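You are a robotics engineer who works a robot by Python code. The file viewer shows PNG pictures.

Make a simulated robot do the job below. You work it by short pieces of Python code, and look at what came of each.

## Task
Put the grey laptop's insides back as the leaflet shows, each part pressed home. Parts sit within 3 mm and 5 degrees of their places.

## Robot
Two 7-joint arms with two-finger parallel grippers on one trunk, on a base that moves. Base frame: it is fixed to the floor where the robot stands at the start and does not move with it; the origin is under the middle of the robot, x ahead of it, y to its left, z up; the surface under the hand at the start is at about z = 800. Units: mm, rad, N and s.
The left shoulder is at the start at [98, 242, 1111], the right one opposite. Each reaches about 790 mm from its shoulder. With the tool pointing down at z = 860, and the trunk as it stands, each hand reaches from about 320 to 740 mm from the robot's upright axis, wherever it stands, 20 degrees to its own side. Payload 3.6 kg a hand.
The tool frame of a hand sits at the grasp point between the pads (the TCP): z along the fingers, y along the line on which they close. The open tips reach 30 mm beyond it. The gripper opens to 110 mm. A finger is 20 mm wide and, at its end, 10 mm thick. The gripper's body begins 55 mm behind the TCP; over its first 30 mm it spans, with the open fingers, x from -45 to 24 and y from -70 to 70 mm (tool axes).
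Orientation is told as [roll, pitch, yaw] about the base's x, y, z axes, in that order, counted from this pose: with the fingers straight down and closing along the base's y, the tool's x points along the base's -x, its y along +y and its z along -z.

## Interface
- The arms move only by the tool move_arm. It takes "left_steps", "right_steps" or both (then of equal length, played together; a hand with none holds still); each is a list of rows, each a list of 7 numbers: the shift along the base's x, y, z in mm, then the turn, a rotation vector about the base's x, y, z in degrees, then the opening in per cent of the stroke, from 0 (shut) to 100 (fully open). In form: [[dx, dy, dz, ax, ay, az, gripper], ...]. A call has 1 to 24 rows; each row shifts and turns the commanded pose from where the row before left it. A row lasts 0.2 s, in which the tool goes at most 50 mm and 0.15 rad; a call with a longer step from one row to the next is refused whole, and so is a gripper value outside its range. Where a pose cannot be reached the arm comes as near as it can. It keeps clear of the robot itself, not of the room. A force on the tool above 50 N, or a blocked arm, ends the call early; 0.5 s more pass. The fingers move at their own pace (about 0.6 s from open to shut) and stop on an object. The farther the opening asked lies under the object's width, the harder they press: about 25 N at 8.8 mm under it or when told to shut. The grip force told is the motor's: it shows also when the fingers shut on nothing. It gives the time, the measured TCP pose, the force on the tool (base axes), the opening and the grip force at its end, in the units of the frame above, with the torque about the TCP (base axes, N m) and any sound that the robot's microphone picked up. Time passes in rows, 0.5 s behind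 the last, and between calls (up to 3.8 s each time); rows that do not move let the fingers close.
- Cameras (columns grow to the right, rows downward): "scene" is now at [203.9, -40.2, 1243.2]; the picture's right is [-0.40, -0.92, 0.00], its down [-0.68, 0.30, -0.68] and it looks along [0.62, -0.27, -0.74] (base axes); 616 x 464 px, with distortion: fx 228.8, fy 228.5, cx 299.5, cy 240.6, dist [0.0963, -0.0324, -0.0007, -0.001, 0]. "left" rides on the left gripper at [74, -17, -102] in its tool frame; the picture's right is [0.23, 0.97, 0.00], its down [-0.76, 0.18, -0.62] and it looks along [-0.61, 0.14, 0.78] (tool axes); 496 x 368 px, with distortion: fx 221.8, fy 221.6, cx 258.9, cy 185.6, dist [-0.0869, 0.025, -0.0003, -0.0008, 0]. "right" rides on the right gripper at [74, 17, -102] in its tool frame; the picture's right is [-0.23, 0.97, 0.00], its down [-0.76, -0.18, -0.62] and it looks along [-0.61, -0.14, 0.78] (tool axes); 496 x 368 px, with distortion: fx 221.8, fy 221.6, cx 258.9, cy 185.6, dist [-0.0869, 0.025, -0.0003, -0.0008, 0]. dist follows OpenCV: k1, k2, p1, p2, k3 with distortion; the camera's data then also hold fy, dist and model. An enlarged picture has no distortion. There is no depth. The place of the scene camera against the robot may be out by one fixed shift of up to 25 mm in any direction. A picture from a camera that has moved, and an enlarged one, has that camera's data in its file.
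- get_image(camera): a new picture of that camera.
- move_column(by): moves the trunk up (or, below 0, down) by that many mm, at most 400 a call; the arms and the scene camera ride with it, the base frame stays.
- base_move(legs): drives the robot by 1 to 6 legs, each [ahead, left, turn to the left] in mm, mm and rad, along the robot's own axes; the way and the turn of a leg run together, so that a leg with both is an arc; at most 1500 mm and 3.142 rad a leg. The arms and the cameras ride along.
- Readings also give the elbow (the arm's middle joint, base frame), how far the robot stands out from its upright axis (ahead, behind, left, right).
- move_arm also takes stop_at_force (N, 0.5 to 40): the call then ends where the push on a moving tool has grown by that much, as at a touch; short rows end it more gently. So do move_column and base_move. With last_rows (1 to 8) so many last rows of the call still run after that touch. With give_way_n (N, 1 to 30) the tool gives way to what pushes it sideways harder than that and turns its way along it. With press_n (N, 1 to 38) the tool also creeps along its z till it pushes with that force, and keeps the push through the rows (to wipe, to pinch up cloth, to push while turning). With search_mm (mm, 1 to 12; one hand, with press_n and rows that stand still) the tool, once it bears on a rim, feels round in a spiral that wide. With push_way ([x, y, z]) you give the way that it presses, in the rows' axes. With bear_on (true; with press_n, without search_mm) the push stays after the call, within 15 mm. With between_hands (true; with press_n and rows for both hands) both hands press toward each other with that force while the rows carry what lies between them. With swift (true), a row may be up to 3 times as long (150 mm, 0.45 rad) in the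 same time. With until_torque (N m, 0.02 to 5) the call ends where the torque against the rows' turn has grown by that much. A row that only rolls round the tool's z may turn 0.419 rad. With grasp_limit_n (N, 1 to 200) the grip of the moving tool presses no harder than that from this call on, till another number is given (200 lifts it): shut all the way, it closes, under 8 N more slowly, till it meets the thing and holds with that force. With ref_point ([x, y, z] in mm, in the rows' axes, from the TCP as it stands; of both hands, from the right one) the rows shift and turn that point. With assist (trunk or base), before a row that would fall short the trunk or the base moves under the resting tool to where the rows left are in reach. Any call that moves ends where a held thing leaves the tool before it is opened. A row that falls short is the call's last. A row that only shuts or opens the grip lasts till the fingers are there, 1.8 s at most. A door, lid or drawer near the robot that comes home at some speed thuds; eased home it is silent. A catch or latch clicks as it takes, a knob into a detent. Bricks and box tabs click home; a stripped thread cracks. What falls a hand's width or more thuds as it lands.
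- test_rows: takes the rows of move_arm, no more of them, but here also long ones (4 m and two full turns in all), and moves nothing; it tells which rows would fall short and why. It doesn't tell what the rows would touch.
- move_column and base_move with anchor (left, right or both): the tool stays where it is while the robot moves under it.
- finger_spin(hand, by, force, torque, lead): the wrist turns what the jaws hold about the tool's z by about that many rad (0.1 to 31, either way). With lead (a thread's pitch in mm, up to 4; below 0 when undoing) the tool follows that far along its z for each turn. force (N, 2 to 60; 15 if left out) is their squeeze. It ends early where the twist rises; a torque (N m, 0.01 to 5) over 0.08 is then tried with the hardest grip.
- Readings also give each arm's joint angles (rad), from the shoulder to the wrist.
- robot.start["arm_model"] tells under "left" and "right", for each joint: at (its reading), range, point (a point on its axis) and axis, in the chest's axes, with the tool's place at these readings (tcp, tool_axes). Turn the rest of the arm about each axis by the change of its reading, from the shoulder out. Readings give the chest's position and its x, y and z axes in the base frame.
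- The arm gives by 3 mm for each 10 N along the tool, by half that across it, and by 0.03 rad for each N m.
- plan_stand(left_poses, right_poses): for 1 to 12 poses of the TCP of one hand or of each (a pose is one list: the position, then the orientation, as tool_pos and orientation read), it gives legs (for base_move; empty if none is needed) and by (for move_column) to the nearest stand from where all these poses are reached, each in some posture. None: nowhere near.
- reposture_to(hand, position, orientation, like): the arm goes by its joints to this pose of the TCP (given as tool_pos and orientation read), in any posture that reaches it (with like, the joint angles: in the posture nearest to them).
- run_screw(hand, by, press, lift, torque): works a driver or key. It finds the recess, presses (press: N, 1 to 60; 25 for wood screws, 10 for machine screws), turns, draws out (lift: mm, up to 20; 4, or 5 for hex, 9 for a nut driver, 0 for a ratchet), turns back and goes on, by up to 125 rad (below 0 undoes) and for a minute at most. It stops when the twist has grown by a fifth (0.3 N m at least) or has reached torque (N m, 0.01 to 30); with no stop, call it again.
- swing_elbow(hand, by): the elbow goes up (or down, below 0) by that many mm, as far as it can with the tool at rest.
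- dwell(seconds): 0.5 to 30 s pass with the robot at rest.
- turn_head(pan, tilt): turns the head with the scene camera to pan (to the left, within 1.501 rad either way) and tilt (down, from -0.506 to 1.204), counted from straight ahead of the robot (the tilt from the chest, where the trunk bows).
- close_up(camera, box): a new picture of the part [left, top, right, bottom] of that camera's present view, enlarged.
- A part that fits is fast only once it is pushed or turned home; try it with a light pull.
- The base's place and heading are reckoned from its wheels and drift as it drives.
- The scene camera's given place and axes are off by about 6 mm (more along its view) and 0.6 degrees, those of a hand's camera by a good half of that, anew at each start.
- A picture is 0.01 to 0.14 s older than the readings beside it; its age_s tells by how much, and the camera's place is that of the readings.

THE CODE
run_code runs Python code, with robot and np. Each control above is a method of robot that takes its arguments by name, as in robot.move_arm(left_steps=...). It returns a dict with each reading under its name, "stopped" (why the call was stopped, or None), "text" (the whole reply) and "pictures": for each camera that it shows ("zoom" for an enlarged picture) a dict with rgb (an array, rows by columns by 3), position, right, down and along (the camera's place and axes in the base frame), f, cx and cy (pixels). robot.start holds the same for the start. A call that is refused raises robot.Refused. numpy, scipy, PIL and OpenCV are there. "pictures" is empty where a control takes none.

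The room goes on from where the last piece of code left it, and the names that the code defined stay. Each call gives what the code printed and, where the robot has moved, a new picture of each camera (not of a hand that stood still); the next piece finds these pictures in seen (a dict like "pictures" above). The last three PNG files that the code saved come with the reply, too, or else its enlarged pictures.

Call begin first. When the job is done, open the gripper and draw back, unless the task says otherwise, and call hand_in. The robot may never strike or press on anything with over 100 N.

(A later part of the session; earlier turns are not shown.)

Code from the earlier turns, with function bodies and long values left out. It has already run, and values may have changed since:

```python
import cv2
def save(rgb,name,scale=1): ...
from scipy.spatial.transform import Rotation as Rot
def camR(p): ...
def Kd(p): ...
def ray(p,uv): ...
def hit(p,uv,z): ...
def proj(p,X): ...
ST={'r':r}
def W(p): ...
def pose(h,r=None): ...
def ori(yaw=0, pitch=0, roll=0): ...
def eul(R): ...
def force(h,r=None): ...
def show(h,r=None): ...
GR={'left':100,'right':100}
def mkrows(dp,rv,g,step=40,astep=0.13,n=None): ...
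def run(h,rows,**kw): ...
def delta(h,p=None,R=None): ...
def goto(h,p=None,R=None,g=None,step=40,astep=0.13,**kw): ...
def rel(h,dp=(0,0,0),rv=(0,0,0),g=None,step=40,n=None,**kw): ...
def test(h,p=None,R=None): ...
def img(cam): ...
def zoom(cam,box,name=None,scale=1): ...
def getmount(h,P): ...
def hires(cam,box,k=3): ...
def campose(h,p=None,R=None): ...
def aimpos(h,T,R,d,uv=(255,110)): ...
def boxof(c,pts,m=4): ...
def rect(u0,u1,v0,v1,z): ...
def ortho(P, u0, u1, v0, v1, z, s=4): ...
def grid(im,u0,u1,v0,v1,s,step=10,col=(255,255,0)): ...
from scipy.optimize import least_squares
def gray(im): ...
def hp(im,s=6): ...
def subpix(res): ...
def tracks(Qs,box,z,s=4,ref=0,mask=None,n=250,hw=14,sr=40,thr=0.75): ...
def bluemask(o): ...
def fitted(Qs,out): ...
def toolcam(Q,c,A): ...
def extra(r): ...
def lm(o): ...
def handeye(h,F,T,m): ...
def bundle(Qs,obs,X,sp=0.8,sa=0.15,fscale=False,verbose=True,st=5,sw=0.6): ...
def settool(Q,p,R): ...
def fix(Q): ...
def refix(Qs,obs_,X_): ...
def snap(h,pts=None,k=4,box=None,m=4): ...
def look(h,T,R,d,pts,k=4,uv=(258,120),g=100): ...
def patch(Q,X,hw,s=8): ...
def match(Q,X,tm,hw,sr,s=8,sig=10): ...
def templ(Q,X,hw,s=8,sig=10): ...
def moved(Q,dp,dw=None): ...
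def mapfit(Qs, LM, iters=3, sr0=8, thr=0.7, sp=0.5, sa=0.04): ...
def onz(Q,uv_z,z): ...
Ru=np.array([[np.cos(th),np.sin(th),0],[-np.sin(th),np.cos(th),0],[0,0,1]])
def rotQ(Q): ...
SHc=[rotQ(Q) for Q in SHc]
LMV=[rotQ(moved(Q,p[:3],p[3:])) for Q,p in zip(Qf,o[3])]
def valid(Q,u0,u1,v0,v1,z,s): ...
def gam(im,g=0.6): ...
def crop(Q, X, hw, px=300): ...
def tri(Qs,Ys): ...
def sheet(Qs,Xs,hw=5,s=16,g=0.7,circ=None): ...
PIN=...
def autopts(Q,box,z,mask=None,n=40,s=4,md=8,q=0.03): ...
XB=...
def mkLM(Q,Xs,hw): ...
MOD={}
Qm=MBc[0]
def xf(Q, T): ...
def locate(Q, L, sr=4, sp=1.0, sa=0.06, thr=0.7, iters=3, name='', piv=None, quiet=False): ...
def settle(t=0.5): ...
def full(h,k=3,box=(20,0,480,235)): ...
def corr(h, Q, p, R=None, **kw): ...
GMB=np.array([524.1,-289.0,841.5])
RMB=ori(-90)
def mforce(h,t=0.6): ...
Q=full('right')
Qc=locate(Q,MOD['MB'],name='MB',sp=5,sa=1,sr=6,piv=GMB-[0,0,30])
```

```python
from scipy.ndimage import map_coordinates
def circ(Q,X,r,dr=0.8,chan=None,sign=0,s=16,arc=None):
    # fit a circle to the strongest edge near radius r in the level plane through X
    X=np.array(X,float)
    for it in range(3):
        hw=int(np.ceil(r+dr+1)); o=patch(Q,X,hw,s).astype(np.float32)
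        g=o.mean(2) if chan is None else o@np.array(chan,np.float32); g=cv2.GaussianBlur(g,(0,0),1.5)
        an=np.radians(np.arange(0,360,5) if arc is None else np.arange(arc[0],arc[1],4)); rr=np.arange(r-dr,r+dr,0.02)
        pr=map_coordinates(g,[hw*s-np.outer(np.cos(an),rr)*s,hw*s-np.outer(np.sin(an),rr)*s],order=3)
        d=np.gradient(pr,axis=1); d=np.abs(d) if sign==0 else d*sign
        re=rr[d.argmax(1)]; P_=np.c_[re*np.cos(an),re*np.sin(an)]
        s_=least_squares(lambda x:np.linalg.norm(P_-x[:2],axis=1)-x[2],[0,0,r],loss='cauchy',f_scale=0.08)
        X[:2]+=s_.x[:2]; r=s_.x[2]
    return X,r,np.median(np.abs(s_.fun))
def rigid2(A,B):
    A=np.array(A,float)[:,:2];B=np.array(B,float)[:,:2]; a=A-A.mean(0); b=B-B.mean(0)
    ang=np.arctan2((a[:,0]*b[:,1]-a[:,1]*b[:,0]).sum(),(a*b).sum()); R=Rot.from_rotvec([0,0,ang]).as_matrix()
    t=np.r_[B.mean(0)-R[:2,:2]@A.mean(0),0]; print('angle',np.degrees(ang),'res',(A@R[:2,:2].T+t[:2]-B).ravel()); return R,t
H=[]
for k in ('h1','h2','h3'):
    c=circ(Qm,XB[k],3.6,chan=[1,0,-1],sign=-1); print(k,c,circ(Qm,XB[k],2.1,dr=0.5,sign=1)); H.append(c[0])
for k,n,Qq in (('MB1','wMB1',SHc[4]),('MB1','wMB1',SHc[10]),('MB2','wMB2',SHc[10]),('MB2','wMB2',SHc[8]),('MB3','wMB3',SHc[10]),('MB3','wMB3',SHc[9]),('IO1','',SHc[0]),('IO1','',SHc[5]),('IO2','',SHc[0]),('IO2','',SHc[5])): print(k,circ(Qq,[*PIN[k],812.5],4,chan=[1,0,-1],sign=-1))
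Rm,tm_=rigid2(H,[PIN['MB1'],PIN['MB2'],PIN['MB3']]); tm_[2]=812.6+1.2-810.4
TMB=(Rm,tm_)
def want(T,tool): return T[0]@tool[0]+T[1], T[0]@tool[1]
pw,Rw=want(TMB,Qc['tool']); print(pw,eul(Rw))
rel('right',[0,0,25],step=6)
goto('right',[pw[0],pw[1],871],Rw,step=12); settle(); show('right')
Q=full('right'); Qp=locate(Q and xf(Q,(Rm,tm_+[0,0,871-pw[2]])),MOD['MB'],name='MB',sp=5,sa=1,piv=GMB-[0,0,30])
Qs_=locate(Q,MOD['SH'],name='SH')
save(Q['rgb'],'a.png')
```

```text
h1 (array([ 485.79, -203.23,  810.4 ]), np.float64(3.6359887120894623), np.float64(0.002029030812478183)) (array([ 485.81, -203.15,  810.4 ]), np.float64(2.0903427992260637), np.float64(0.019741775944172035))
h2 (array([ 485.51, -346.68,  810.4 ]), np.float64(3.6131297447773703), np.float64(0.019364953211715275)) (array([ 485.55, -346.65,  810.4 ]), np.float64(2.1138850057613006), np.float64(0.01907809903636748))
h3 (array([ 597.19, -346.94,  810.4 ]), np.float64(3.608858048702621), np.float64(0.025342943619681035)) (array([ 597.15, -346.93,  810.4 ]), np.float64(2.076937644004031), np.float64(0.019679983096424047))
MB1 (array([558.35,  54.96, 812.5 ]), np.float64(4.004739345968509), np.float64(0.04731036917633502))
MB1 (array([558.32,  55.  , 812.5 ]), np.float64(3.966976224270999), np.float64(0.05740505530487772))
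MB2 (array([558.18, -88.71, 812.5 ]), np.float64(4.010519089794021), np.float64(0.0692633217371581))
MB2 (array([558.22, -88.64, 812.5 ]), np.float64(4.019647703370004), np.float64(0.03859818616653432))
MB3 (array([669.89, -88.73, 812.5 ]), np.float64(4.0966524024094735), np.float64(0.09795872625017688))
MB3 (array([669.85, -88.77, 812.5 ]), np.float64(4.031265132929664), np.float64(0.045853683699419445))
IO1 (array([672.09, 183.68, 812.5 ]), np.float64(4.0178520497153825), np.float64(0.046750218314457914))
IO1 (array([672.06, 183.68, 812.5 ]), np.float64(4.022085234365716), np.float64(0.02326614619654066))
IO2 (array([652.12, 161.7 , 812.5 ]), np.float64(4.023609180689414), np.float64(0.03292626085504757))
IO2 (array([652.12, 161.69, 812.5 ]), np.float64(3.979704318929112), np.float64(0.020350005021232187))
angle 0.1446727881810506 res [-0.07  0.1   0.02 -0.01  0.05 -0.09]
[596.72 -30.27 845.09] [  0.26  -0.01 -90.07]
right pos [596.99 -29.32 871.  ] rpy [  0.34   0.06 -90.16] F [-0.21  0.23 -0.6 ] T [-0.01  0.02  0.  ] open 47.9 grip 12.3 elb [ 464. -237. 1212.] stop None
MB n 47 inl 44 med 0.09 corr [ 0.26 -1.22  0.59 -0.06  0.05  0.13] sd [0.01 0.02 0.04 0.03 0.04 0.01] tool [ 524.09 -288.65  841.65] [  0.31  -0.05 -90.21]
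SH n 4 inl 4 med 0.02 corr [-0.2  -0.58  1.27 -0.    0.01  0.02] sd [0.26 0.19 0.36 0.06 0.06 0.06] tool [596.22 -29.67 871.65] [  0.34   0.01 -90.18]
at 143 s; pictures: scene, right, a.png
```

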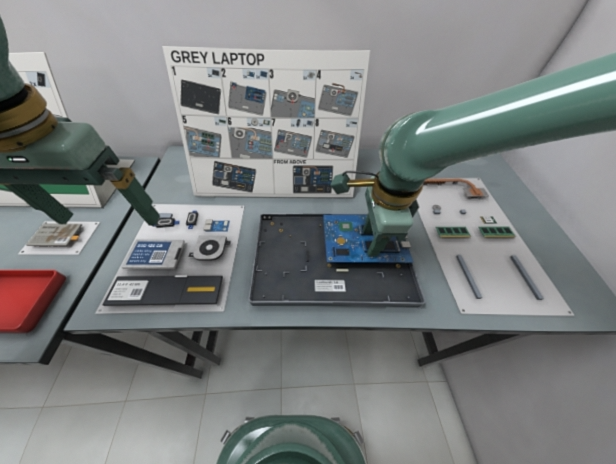

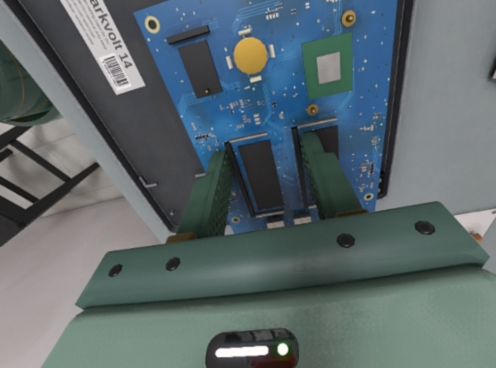

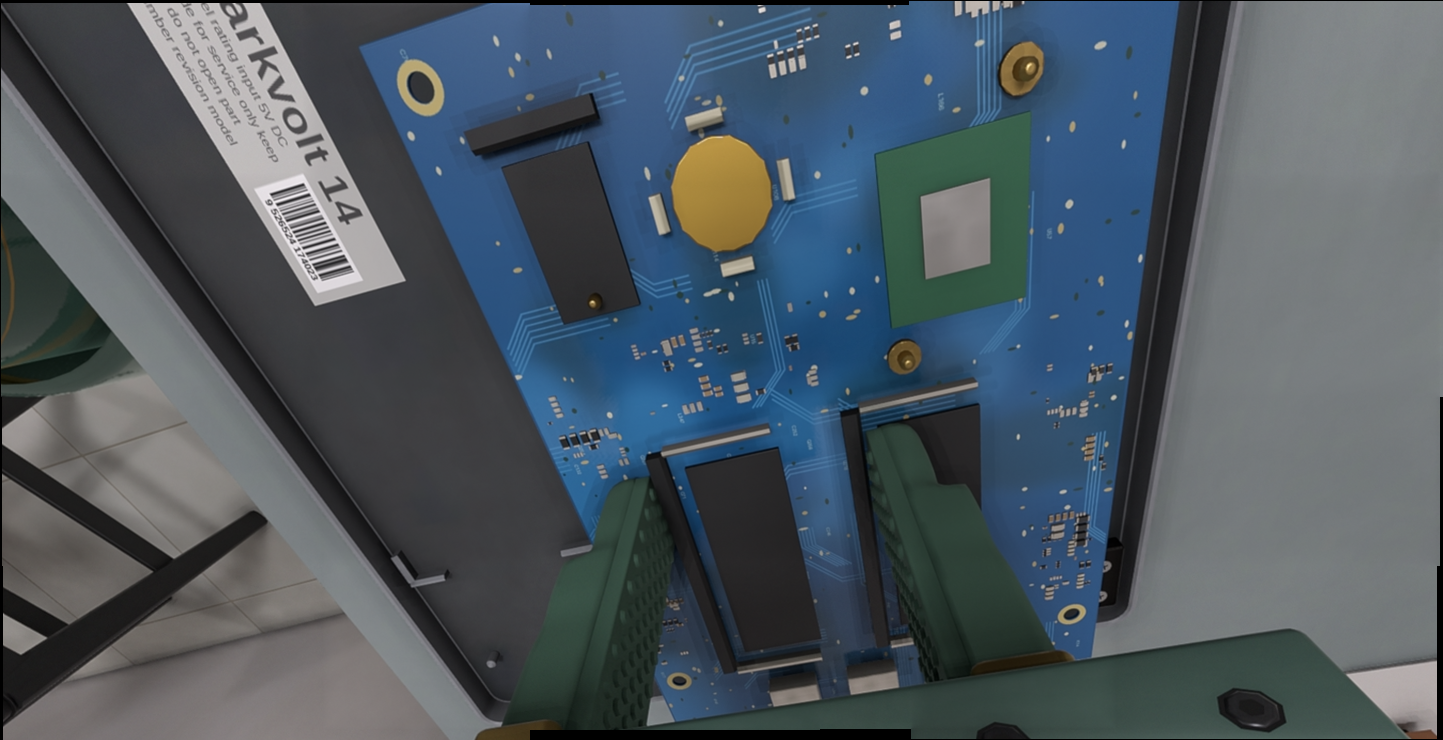

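```python
PIN.update({'MB1':[558.33,54.98],'MB2':[558.2,-88.52],'MB3':[669.85,-88.55],'IO1':[672.07,183.68],'IO2':[652.12,161.7]})
MOD['SH']+=mkLM(SHc[8],[[482,-50.5,815.1]],4)+mkLM(SHc[10],[[687.5,-105,817.85]],3)+mkLM(SHc[4],[[688.15,202.6,817.8]],3)+mkLM(SHc[1],[[546,205.5,815.1]],4)+mkLM(SHc[0],[[616,205.5,815.1]],4)
MOD['SH']+=mkLM(SHc[8],[[u_,v_,811.48] for u_,v_ in ((520,32),(510,62),(512,40),(503,29),(522,84),(502,84),(513,70))],3)
Rm,tm_=rigid2(H,[PIN['MB1'],PIN['MB2'],PIN['MB3']]); tm_[2]=812.8+1.2-810.4; TMB=(Rm,tm_)
pw,Rw=want(TMB,Qp['tool']); print(pw,eul(Rw))
Qs_=locate(Q,MOD['SH'],name='SH')
corr('right',Qs_,[pw[0],pw[1],856],Rw,step=5); settle()
Q=full('right'); Qs_=locate(Q,MOD['SH'],name='SH')
corr('right',Qs_,[pw[0],pw[1],851],Rw,step=1.5,stop_at_force=3); settle(); show('right')
Q=full('right'); Qs_=locate(Q,MOD['SH'],name='SH')
save(Q['rgb'],'a.png')
Z=zoom('scene',[315,200,435,290],'b.png',1.8)
```

```text
angle 0.07262965209849956 res [-0.03 -0.    0.    0.04  0.03 -0.04]
[596.71 -30.39 845.25] [  0.31  -0.05 -90.14]
SH n 10 inl 9 med 0.02 corr [-0.17 -0.59  1.33 -0.    0.01  0.01] sd [0.17 0.18 0.17 0.05 0.06 0.04] tool [596.24 -29.68 871.7 ] [  0.34   0.01 -90.19]
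corr [  0.47  -0.71 -15.7 ] [-0.06  0.04  0.05]
SH n 14 inl 13 med 0.02 corr [-0.24 -1.02  0.66  0.    0.04  0.05] sd [0.16 0.14 0.08 0.05 0.04 0.02] tool [597.03 -30.21 855.89] [  0.3    0.02 -90.14]
corr [-0.32 -0.19 -4.89] [-0.07 -0.    0.01]
right pos [598.67 -30.87 851.1 ] rpy [  0.34   0.06 -90.27] F [ 0.5  1.1 -1.8] T [ 0.    0.04 -0.02] open 47.9 grip 11.7 elb [ 468. -237. 1202.] stop None
SH n 14 inl 13 med 0.02 corr [-0.49 -0.15  1.11  0.    0.02  0.04] sd [0.13 0.12 0.07 0.04 0.04 0.02] tool [596.75 -31.01 851.25] [  0.29   0.05 -90.16]
at 146 s; pictures: scene, right, a.png, b.png
```

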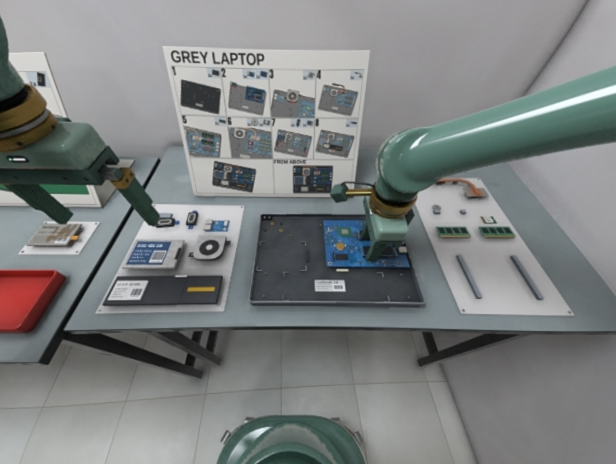

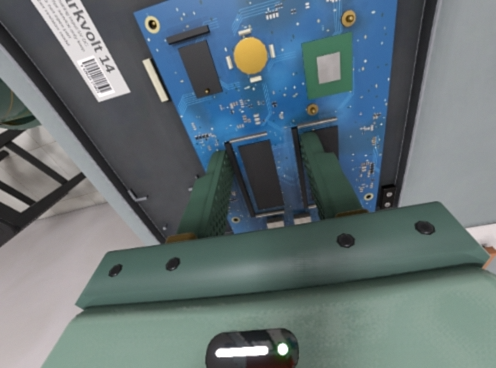

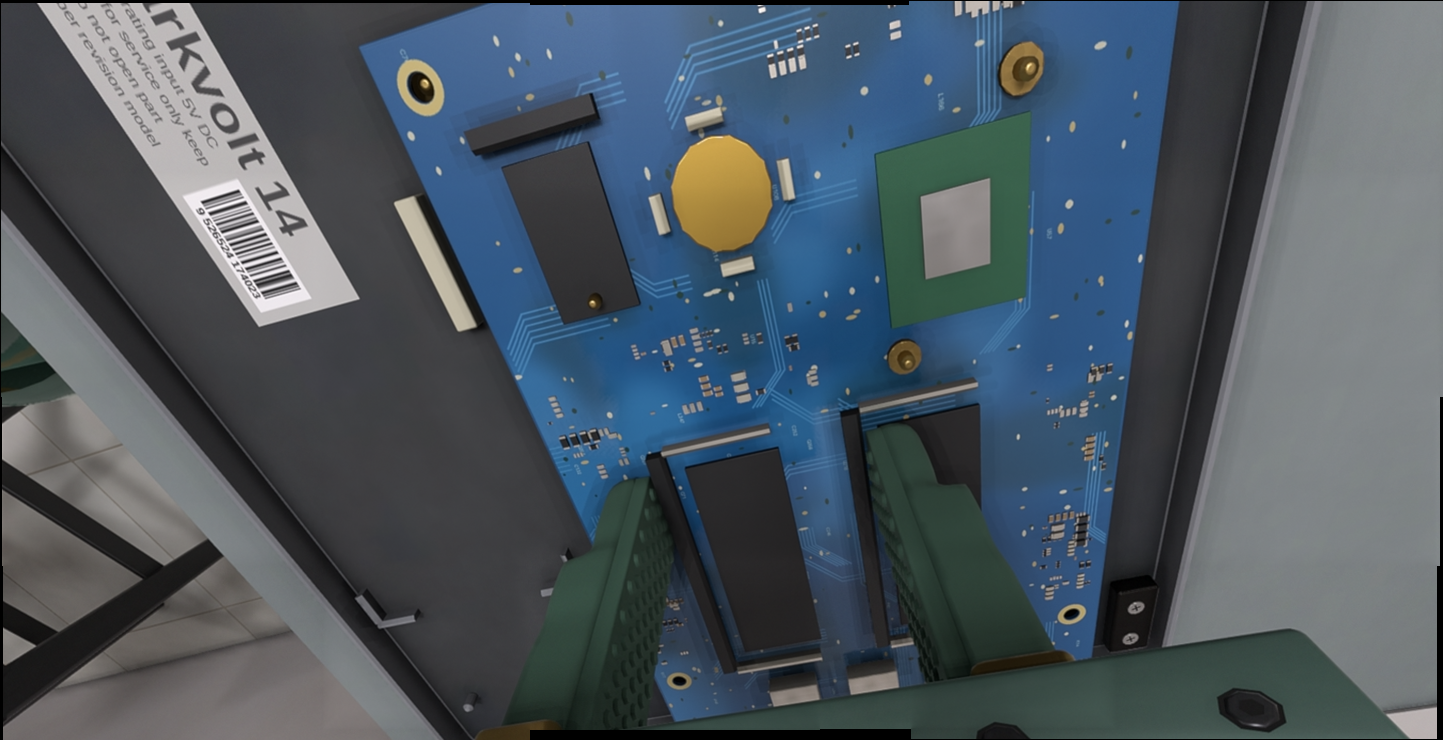

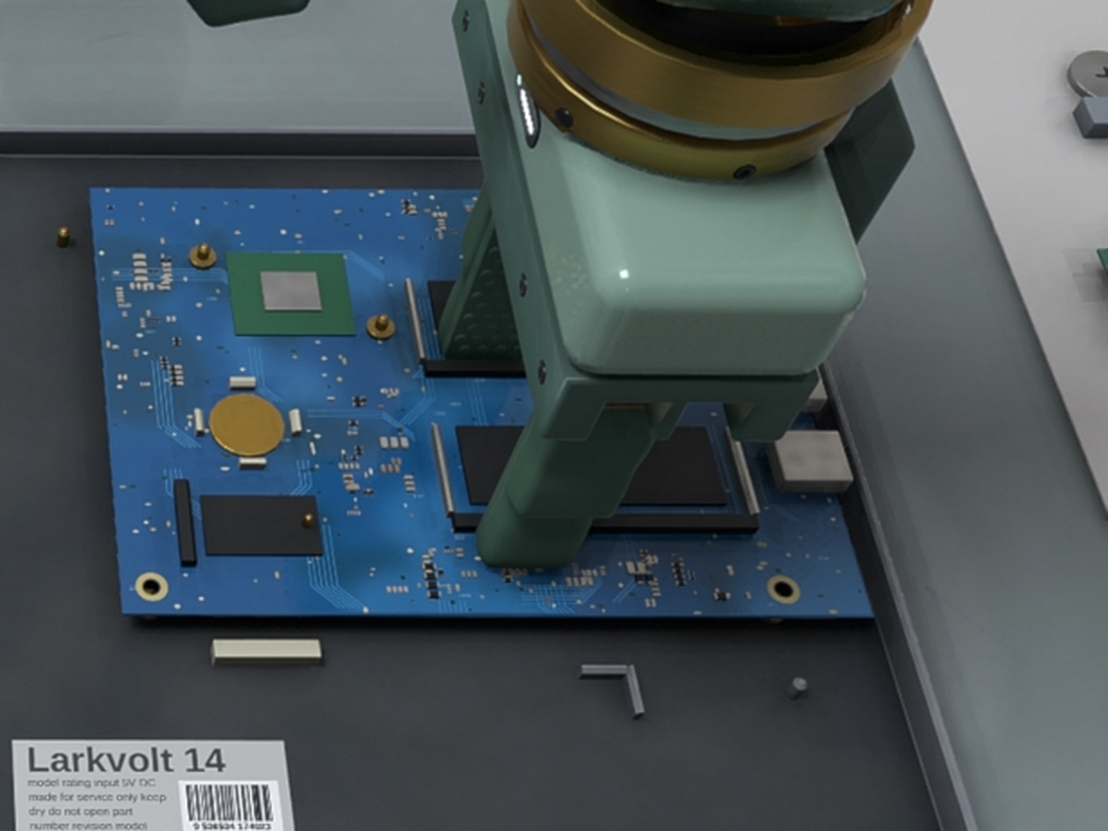

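```python
corr('right',Qs_,[pw[0],pw[1],850],Rw,n=3); settle()
Q=full('right'); Qs_=locate(Q,MOD['SH'],name='SH')
corr('right',Qs_,[pw[0],pw[1],843],Rw,step=0.35,stop_at_force=4); print(mforce('right')); show('right')
Q=full('right'); Qs_=locate(Q,MOD['SH'],name='SH'); Qp2=locate(xf(Q,TMB),MOD['MB'],name='MB',sp=5,sa=1,piv=GMB-[0,0,30])
def partpose(Qw,Qp):
    # part frame -> world, from the same picture located in both
    R=camR(Qw).T@camR(Qp); return R, Qw['position']-R@Qp['position']
def report(T,T0,pts):
    print('  off', np.array([T[0]@p+T[1]-(T0[0]@p+T0[1]) for p in np.array(pts,float)]).round(2).tolist(),'rot',np.degrees(Rot.from_matrix(T[0]@T0[0].T).as_rotvec()))
report(partpose(Qs_,Qp2),TMB,H)
save(Q['rgb'],'a.png')
```

```text
corr [-0.04  0.62 -1.25] [-0.1  -0.02  0.02]
SH n 14 inl 13 med 0.03 corr [-0.61 -1.24  0.57 -0.    0.04  0.08] sd [0.13 0.12 0.07 0.04 0.03 0.02] tool [597.09 -29.85 850.15] [  0.14   0.   -90.08]
corr [-0.38 -0.54 -7.15] [-0.05 -0.16 -0.06]
  >> heard: snap | stopped in row 21 (right hand): the force on the tool changed by as much as was asked; the commanded pose now lies on the row's line, as far along as the tool got
STOPPED stopped in row 21 (right hand): the force on the tool changed by as much as was asked; the commanded pose now lies on the row's line, as far along as the tool got
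[-2.49 -0.16 -1.4 ]
right pos [596.97 -30.75 845.1 ] rpy [  0.4   -0.17 -89.93] F [-2.6  -0.06 -2.1 ] T [-0.02 -0.13 -0.02] open 47.9 grip 13.2 elb [ 471. -231. 1199.] stop None
SH n 13 inl 12 med 0.02 corr [-0.26 -0.51  1.07  0.02  0.03  0.01] sd [0.12 0.12 0.07 0.04 0.03 0.02] tool [596.59 -30.38 845.6 ] [  0.37  -0.07 -90.02]
MB n 47 inl 44 med 0.09 corr [-0.22 -0.41  0.71 -0.04  0.14 -0.02] sd [0.01 0.02 0.04 0.03 0.04 0.01] tool [ 524.13 -288.56  841.66] [  0.26  -0.14 -90.12]
  off [[-0.14, -0.07, 0.36], [-0.07, -0.07, 0.2], [-0.07, -0.01, 0.41]] rot [ 0.06 -0.11  0.03]
at 153 s; pictures: scene, right, a.png
```

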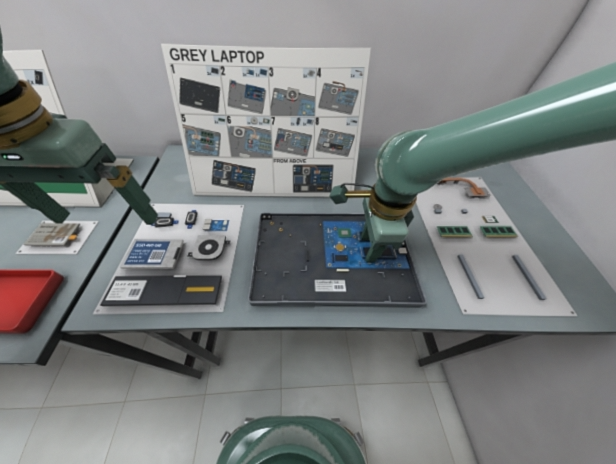

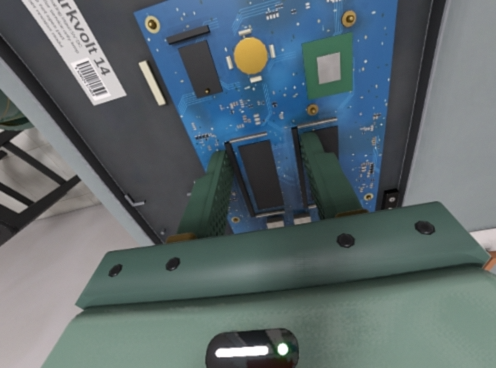

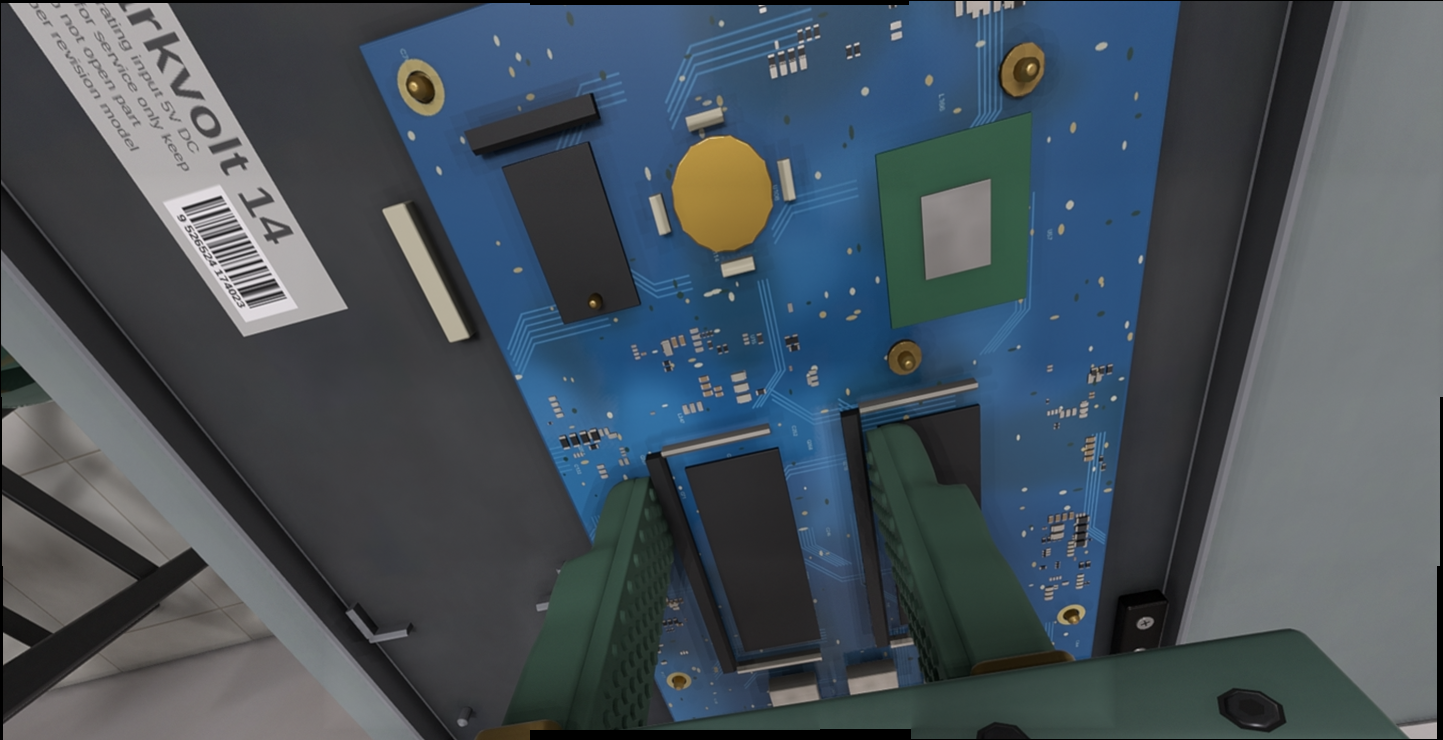

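```python
r=rel('right',[0,0,-4],n=12,stop_at_force=9); print('pressed',mforce('right')); show('right')
r=rel('right',[0,0,2.5],n=5); print(mforce('right')); show('right')
r=rel('right',[0,0,1.0],n=4); print('pull',mforce('right')); show('right')
Q=full('right'); Qs_=locate(Q,MOD['SH'],name='SH'); Qp2=locate(xf(Q,TMB),MOD['MB'],name='MB',sp=5,sa=1,piv=GMB-[0,0,30]); report(partpose(Qs_,Qp2),TMB,H)
```

```text
>> stopped in row 12 (right hand): the force on the tool changed by as much as was asked; the commanded pose now lies on the row's line, as far along as the tool got
STOPPED stopped in row 12 (right hand): the force on the tool changed by as much as was asked; the commanded pose now lies on the row's line, as far along as the tool got
pressed [-2.15 -0.03 -1.62]
right pos [596.97 -30.75 845.1 ] rpy [  0.4   -0.17 -89.93] F [-2.84 -0.5  -1.9 ] T [ 0.   -0.21 -0.01] open 47.9 grip 12.1 elb [ 471. -231. 1199.] stop None
[-1.14 -0.06 -2.15]
right pos [597.93 -30.21 848.  ] rpy [  0.52  -0.29 -89.93] F [ 0.2  -0.46  0.3 ] T [0.03 0.   0.03] open 42.9 grip 0.0 elb [ 472. -233. 1204.] stop None
  >> stopped in row 2 (right hand): the held thing left the tool; the commanded pose is now the measured one
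STOPPED stopped in row 2 (right hand): the held thing left the tool; the commanded pose is now the measured one
pull [ 0.07 -0.19  0.21]
right pos [597.31 -30.05 848.1 ] rpy [  0.29  -0.23 -90.1 ] F [-0.52  0.43 -0.1 ] T [-0.01 -0.02 -0.02] open 15.7 grip 0.1 elb [ 473. -232. 1205.] stop None
SH n 15 inl 13 med 0.05 corr [-0.89  0.12  0.73 -0.01 -0.01 -0.08] sd [0.13 0.13 0.08 0.04 0.03 0.02] tool [595.9  -29.52 848.22] [  0.32  -0.19 -90.15]
MB n 47 inl 42 med 0.08 corr [-0.76  0.1   0.18  0.03 -0.11 -0.16] sd [0.01 0.02 0.04 0.04 0.04 0.02] tool [ 523.43 -287.81  844.07] [  0.42  -0.15 -90.3 ]
  off [[-0.32, -0.03, 0.56], [-0.12, -0.03, 0.66], [-0.12, 0.12, 0.47]] rot [-0.04  0.1   0.08]
at 160 s; pictures: scene, right, 668_zoom.png, 669_zoom.png, 670_zoom.png
```

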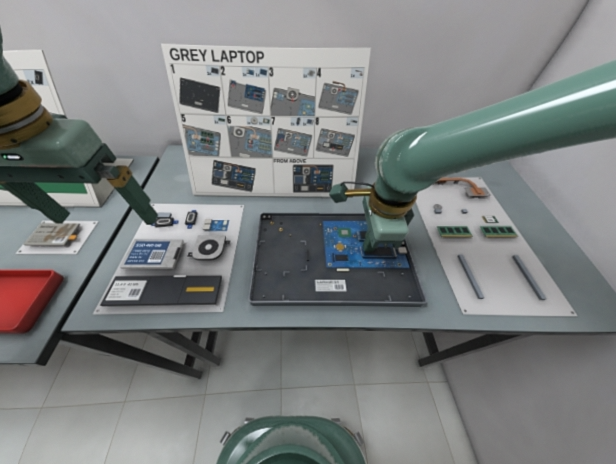

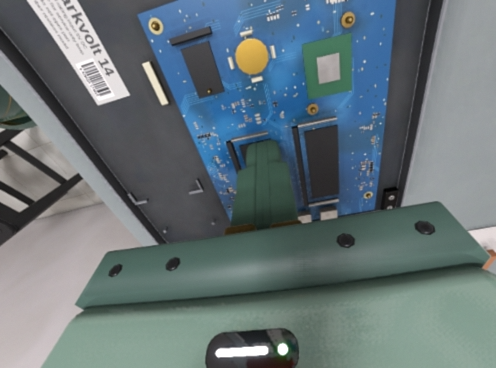

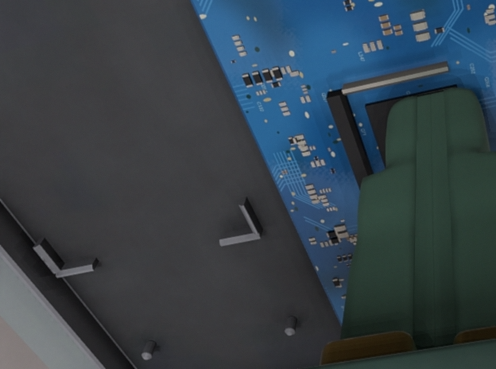

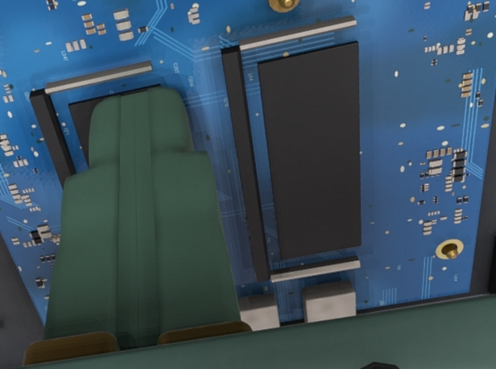

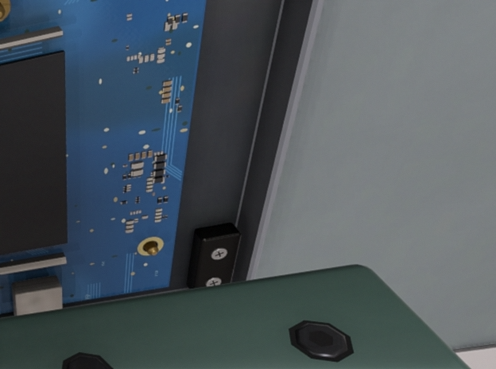

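```python
rel('right',[0,0,60],g=30)
goto('right',[560,-240,960],ori(0))
LV=[]
for T,yw,pt,d in [((670,400,806),0,8,210),((680,340,806),0,8,180),((600,330,810),0,12,200),((580,440,810),0,12,200),((500,390,810),0,15,260),((650,380,806),0,-25,230),((650,380,806),-70,-15,230)]:
    R=ori(yw,pt); p=aimpos('left',T,R,d,(258,120)); print(p,end=' '); t=test('left',p,R)
    if 'every row' not in t['text']: continue
    LV.append(look('left',T,R,d,rect(max(460,T[0]-120),min(750,T[0]+120),270,505,806)))
ims=[ortho(Q,455,755,262,512,806,1.5) for Q in LV]
while len(ims)%4: ims.append(ims[0]*0)
save(np.vstack([np.hstack(ims[i:i+4]) for i in range(0,len(ims),4)]),'a.png')
save(crop(LV[5],[660,385,806],115,1300)[350:1000],'b.png')
```

```text
[681.59 399.86 897.48] every row is in reach
[698.56 342.31 868.4 ] every row is in reach
[619.59 330.68 890.61] every row is in reach
[599.59 440.68 890.61] every row is in reach
[517.03 385.78 948.9 ] every row is in reach
[595.45 378.23 902.76] every row is in reach
[635.71 414.09 910.76] every row is in reach
at 177 s; pictures: scene, right, left, a.png, b.png
```

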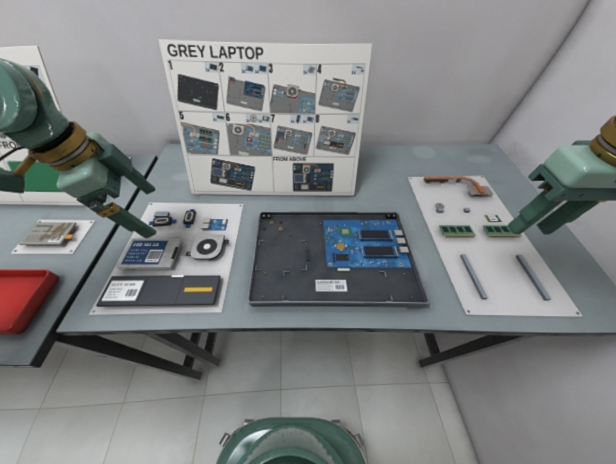

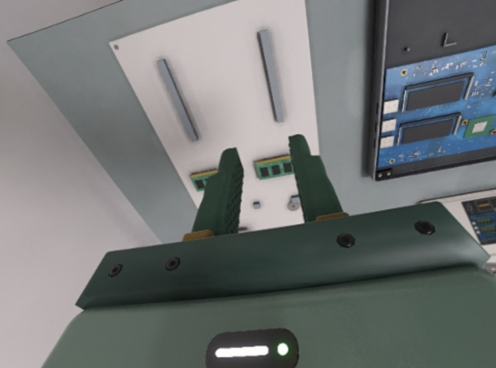

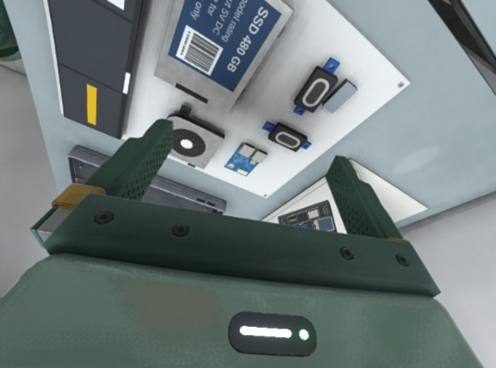

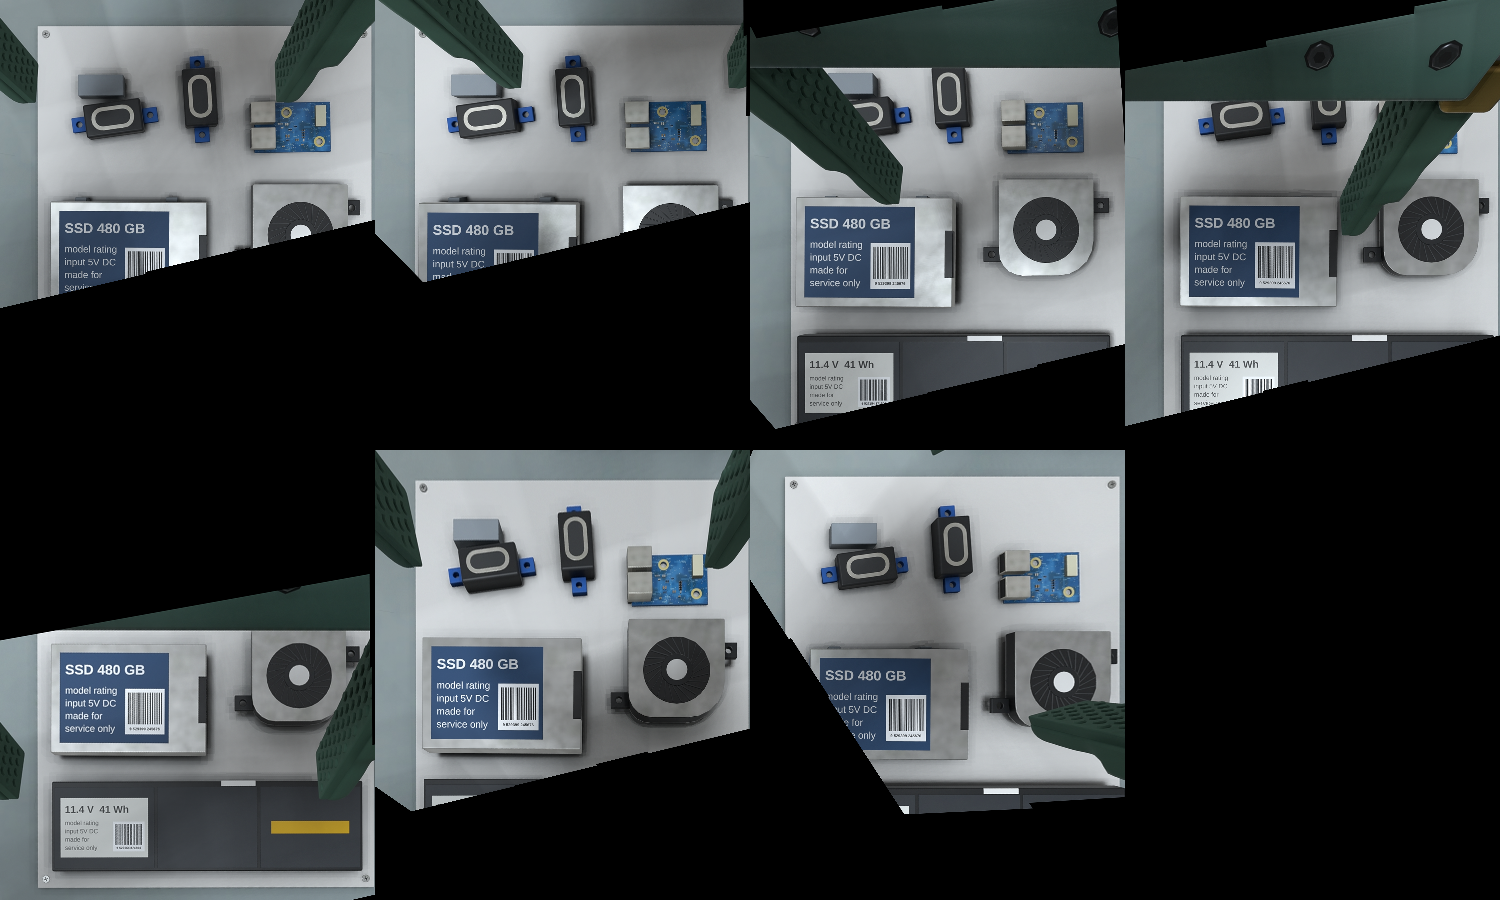

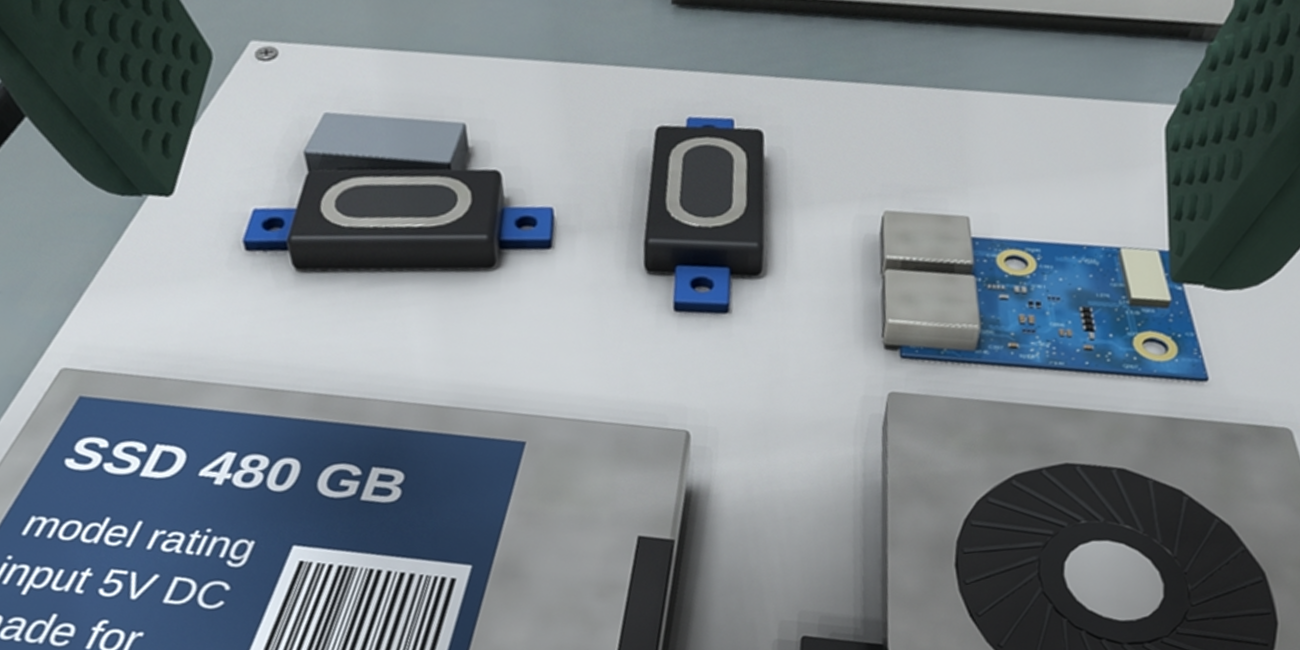

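```python
def px(i,x,y,z):   # from the contact sheet above
    return onz(LV[i],(755-(y-450*(i//4))/1.5,512-(x-375*(i%4))/1.5,806),z)
LM={'scrBL':[px(0,46,34,801.5),0,4],'scrBR':[px(6,1112,484,801.5),6,4],'scrFL':[px(4,46,879,801.5),4,4],'scrFR':[px(4,365,878,801.5),4,4],
'ioh1':[px(1,662,112,802),1,4.5],'ioh2':[px(1,695,142,802),1,4.5],'iot':[px(1,678,131,802),1,4],'iot2':[px(1,663,138,802),1,4],'iocon':[px(1,696,114,804),1,8],'ioport':[px(1,637,124,808),1,6],
'spA':[px(0,114,118,808),0,15],'spB':[px(1,574,97,808),1,15],'spAh1':[px(0,79,125,803),0,3.5],'spAh2':[px(0,151,115,803),0,3.5],'spBh1':[px(0,197,62,803),0,3.5],'spBh2':[px(0,202,135,803),0,3.5],
'hub':[px(2,1046,230,818),2,9],'fh1':[px(2,991,255,811),2,3.5],'fh2':[px(2,1102,205,811),2,3.5],
'ssd1':[px(3,1210,224,815.5),3,8],'ssd2':[px(3,1260,224,815.5),3,8],'ssd3':[px(3,1210,280,815.5),3,8],'ssd4':[px(3,1275,284,815.5),3,6],'ssd5':[px(3,1225,246,815.5),3,7],
'bat1':[px(4,80,811,815.5),4,7],'bat2':[px(4,120,811,815.5),4,7],'bat3':[px(4,80,842,815.5),4,7],'bat4':[px(4,272,827,815.5),4,6],'bat5':[px(4,348,827,815.5),4,6],'bat6':[px(4,222,784,815.5),4,4]}
LVc,XLm=mapfit(LV+LMV[:3]+LMV[7:8],LM,sr0=6)
save(grid(ortho(LVc[1],640,700,280,360,802,12),640,700,280,360,12,10),'a.png')
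```

```text
t [-0. -0. -0.] w [0. 0. 0.] f% -0.0 med res 0.22713755761365184 5 pv rms [0.27 0.42 0.2  0.02 0.02 0.03]
t [-0. -0. -0.] w [-0.  0.  0.] f% -0.0 med res 0.21064264840396613 4 pv rms [0.27 0.43 0.2  0.02 0.02 0.02]
t [-0. -0. -0.] w [-0.  0.  0.] f% -0.0 med res 0.20997097428051545 3 pv rms [0.27 0.43 0.2  0.02 0.02 0.02]
scrBL [734.79 482.69 802.51] 3 0.4
scrBR [735.9  265.38 801.21] 1 0.0
scrFL [469.69 482.5  802.61] 4 0.4
scrFR [470.16 266.78 801.53] 1 0.0
ioh1 [680.86 319.73 803.3 ] 8 0.2
ioh2 [660.51 297.35 803.27] 7 0.4
iot [667.82 308.87 803.85] 7 0.4
iot2 [663.2  319.09 803.69] 4 0.1
iocon [679.17 296.99 805.09] 5 0.6
ioport [671.93 335.45 808.71] 8 3.7
spA [675.4  434.47 810.2 ] 6 0.1
spB [689.11 377.36 810.23] 5 0.4
spAh1 [672.1  459.66 804.01] 4 0.2
spAh2 [679.2  410.98 803.61] 6 0.4
spBh1 [714.69 379.96 804.36] 2 0.1
spBh2 [665.73 376.51 803.59] 3 0.3
hub [599.6  314.83 816.81] 7 0.5
fh1 [584.33 350.68 810.15] 2 0.9
fh2 [617.11 278.11 809.96] 2 0.2
ssd1 [603.12 454.66 816.08] 11 0.2
ssd2 [603.13 422.97 816.08] 11 0.1
ssd3 [567.66 454.62 816.07] 9 0.1
ssd4 [565.16 413.44 816.1 ] 9 0.3
ssd5 [589.17 445.13 816.08] 11 0.1
bat1 [513.42 455.06 816.12] 7 0.2
bat2 [513.37 429.44 816.13] 7 0.1
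bat3 [493.56 455.11 816.15] 6 0.1
bat4 [502.98 332.14 816.14] 5 0.1
bat5 [502.93 283.41 816.13] 5 0.2
bat6 [530.58 364.06 816.09] 8 0.2
[[ 0.08 -0.13 -0.36  0.26  0.64 -0.37 -0.    0.    0.03 -0.16  0.01]
 [-0.67 -0.75  0.1   0.8  -0.24  0.48  0.22  0.04 -0.01  0.03 -0.  ]
 [ 0.34  0.24  0.2  -0.02 -0.29  0.03 -0.36 -0.09  0.06  0.01 -0.13]] [17 14 20 12 14 13 14 19 15 11 25]
at 177 s; pictures: a.png
```

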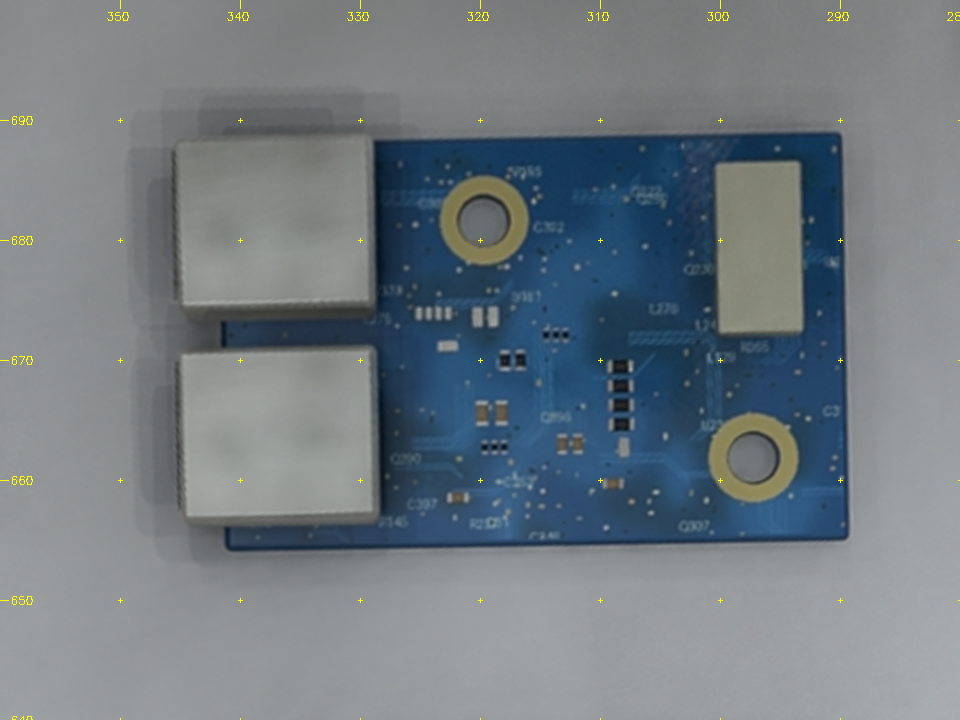

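```python
ML={k:mkLM(LVc[LM[k][1]],[XLm[k]],LM[k][2]) for k in XLm if k not in('scrBR','scrFR','ioport')}
def ml(*pre): return sum([v for k,v in ML.items() if k.startswith(pre)],[])
Qi=LVc[1]; zi=803.3
HI=[circ(Qi,[*XLm[k][:2],zi],3.6,chan=[1,0,-1],sign=-1) for k in('ioh1','ioh2')]; print(HI); HI=[c[0] for c in HI]
Ri,ti=rigid2(HI,[PIN['IO1'],PIN['IO2']]); ti[2]=814.3-zi; TIO=(Ri,ti)
MOD['IO']=mkLM(Qi,HI,4.5)+mkLM(Qi,[[u_,v_,zi+0.3] for u_,v_ in ((673,320),(669,316),(665,319),(667,308),(662,311),(660,321),(673,312),(660,308))],2.5)+mkLM(Qi,[[679,297,805.1]],6)
def edge(Q,A,B,w=1.0,chan=None,sign=0,s=16,n=30):
    # fit a straight edge near the segment A-B in its level plane; returns both ends moved onto it
    A=np.array(A,float);B=np.array(B,float); d=(B-A)/np.linalg.norm(B-A); nn=np.array([-d[1],d[0],0])
    ts=np.linspace(0,1,n); rr=np.arange(-w,w,0.02)
    Pw=A+ts[:,None,None]*(B-A)+rr[None,:,None]*nn
    uv=proj(Q,Pw.reshape(-1,3)); o=np.asarray(Q['rgb'],np.float32); g=o.mean(2) if chan is None else o@np.array(chan,np.float32)
    pr=map_coordinates(cv2.GaussianBlur(g,(0,0),0.6),[uv[:,1],uv[:,0]],order=3).reshape(n,-1)
    dd=np.gradient(pr,axis=1); dd=np.abs(dd) if sign==0 else dd*sign
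    re=rr[dd.argmax(1)]; s_=least_squares(lambda x:x[0]+(x[1]-x[0])*ts-re,[np.median(re)]*2,loss='cauchy',f_scale=0.08)
    return A+s_.x[0]*nn,B+s_.x[1]*nn,round(float(np.median(np.abs(s_.fun))),2)
print(edge(Qi,[688.3,292,zi],[688.1,326,zi],chan=[-1,0,1]),edge(Qi,[654.5,292,zi],[654.1,326,zi],chan=[-1,0,1]))
save(grid(ortho(Qi,640,700,280,360,zi,12),640,700,280,360,12,10),'a.png')
GIO=np.array([671.2,307,832.3]); RIO=ori(-90+0.9)
goto('left',[GIO[0],GIO[1],900],RIO,g=38)
dp=want(TIO,(GIO,RIO))[0]-GIO
print(robot.test_rows(left_steps=mkrows(np.array([0,0,-68.]),np.zeros(3),38,n=2)+mkrows(np.array([0,0,40.]),np.zeros(3),38,n=1)+mkrows(dp*[1,1,0],np.zeros(3),38,n=4)+mkrows(np.array([0,0,-30.]),np.zeros(3),38,n=1))['text'])
goto('left',[GIO[0],GIO[1],850],RIO,step=15); settle(); show('left')
Q=full('left'); Qc=locate(Q,MOD['IO']+ml('sp','hub','fh','ssd','scr'),name='mat')
save(Q['rgb'],'b.png')
```

```text
[(array([681.37, 319.73, 803.3 ]), np.float64(3.6574469394709466), np.float64(0.018403299618699354)), (array([661.75, 297.46, 803.3 ]), np.float64(3.6884578665218637), np.float64(0.020083223602376687))]
angle -0.8469141439817246 res [ 0.  0. -0. -0.]
(array([688.59, 292.  , 803.3 ]), array([687.98, 326.  , 803.3 ]), 0.01) (array([654.97, 292.01, 803.3 ]), array([654.34, 326.  , 803.3 ]), 0.01)
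every row is in reach
left pos [670.35 304.38 851.4 ] rpy [  0.06   0.11 -89.41] F [ 0.29 -0.42  0.4 ] T [-0.01  0.02 -0.01] open 41.6 grip 0.1 elb [ 479.  521. 1090.] stop None
mat n 4 inl 4 med 0.04 corr [-0.14  0.34 -0.72  0.01  0.01  0.01] sd [0.17 0.16 0.1  0.06 0.06 0.03] tool [670.22 304.73 850.94] [  0.13   0.06 -89.46]
at 180 s; pictures: scene, left, a.png, b.png
```

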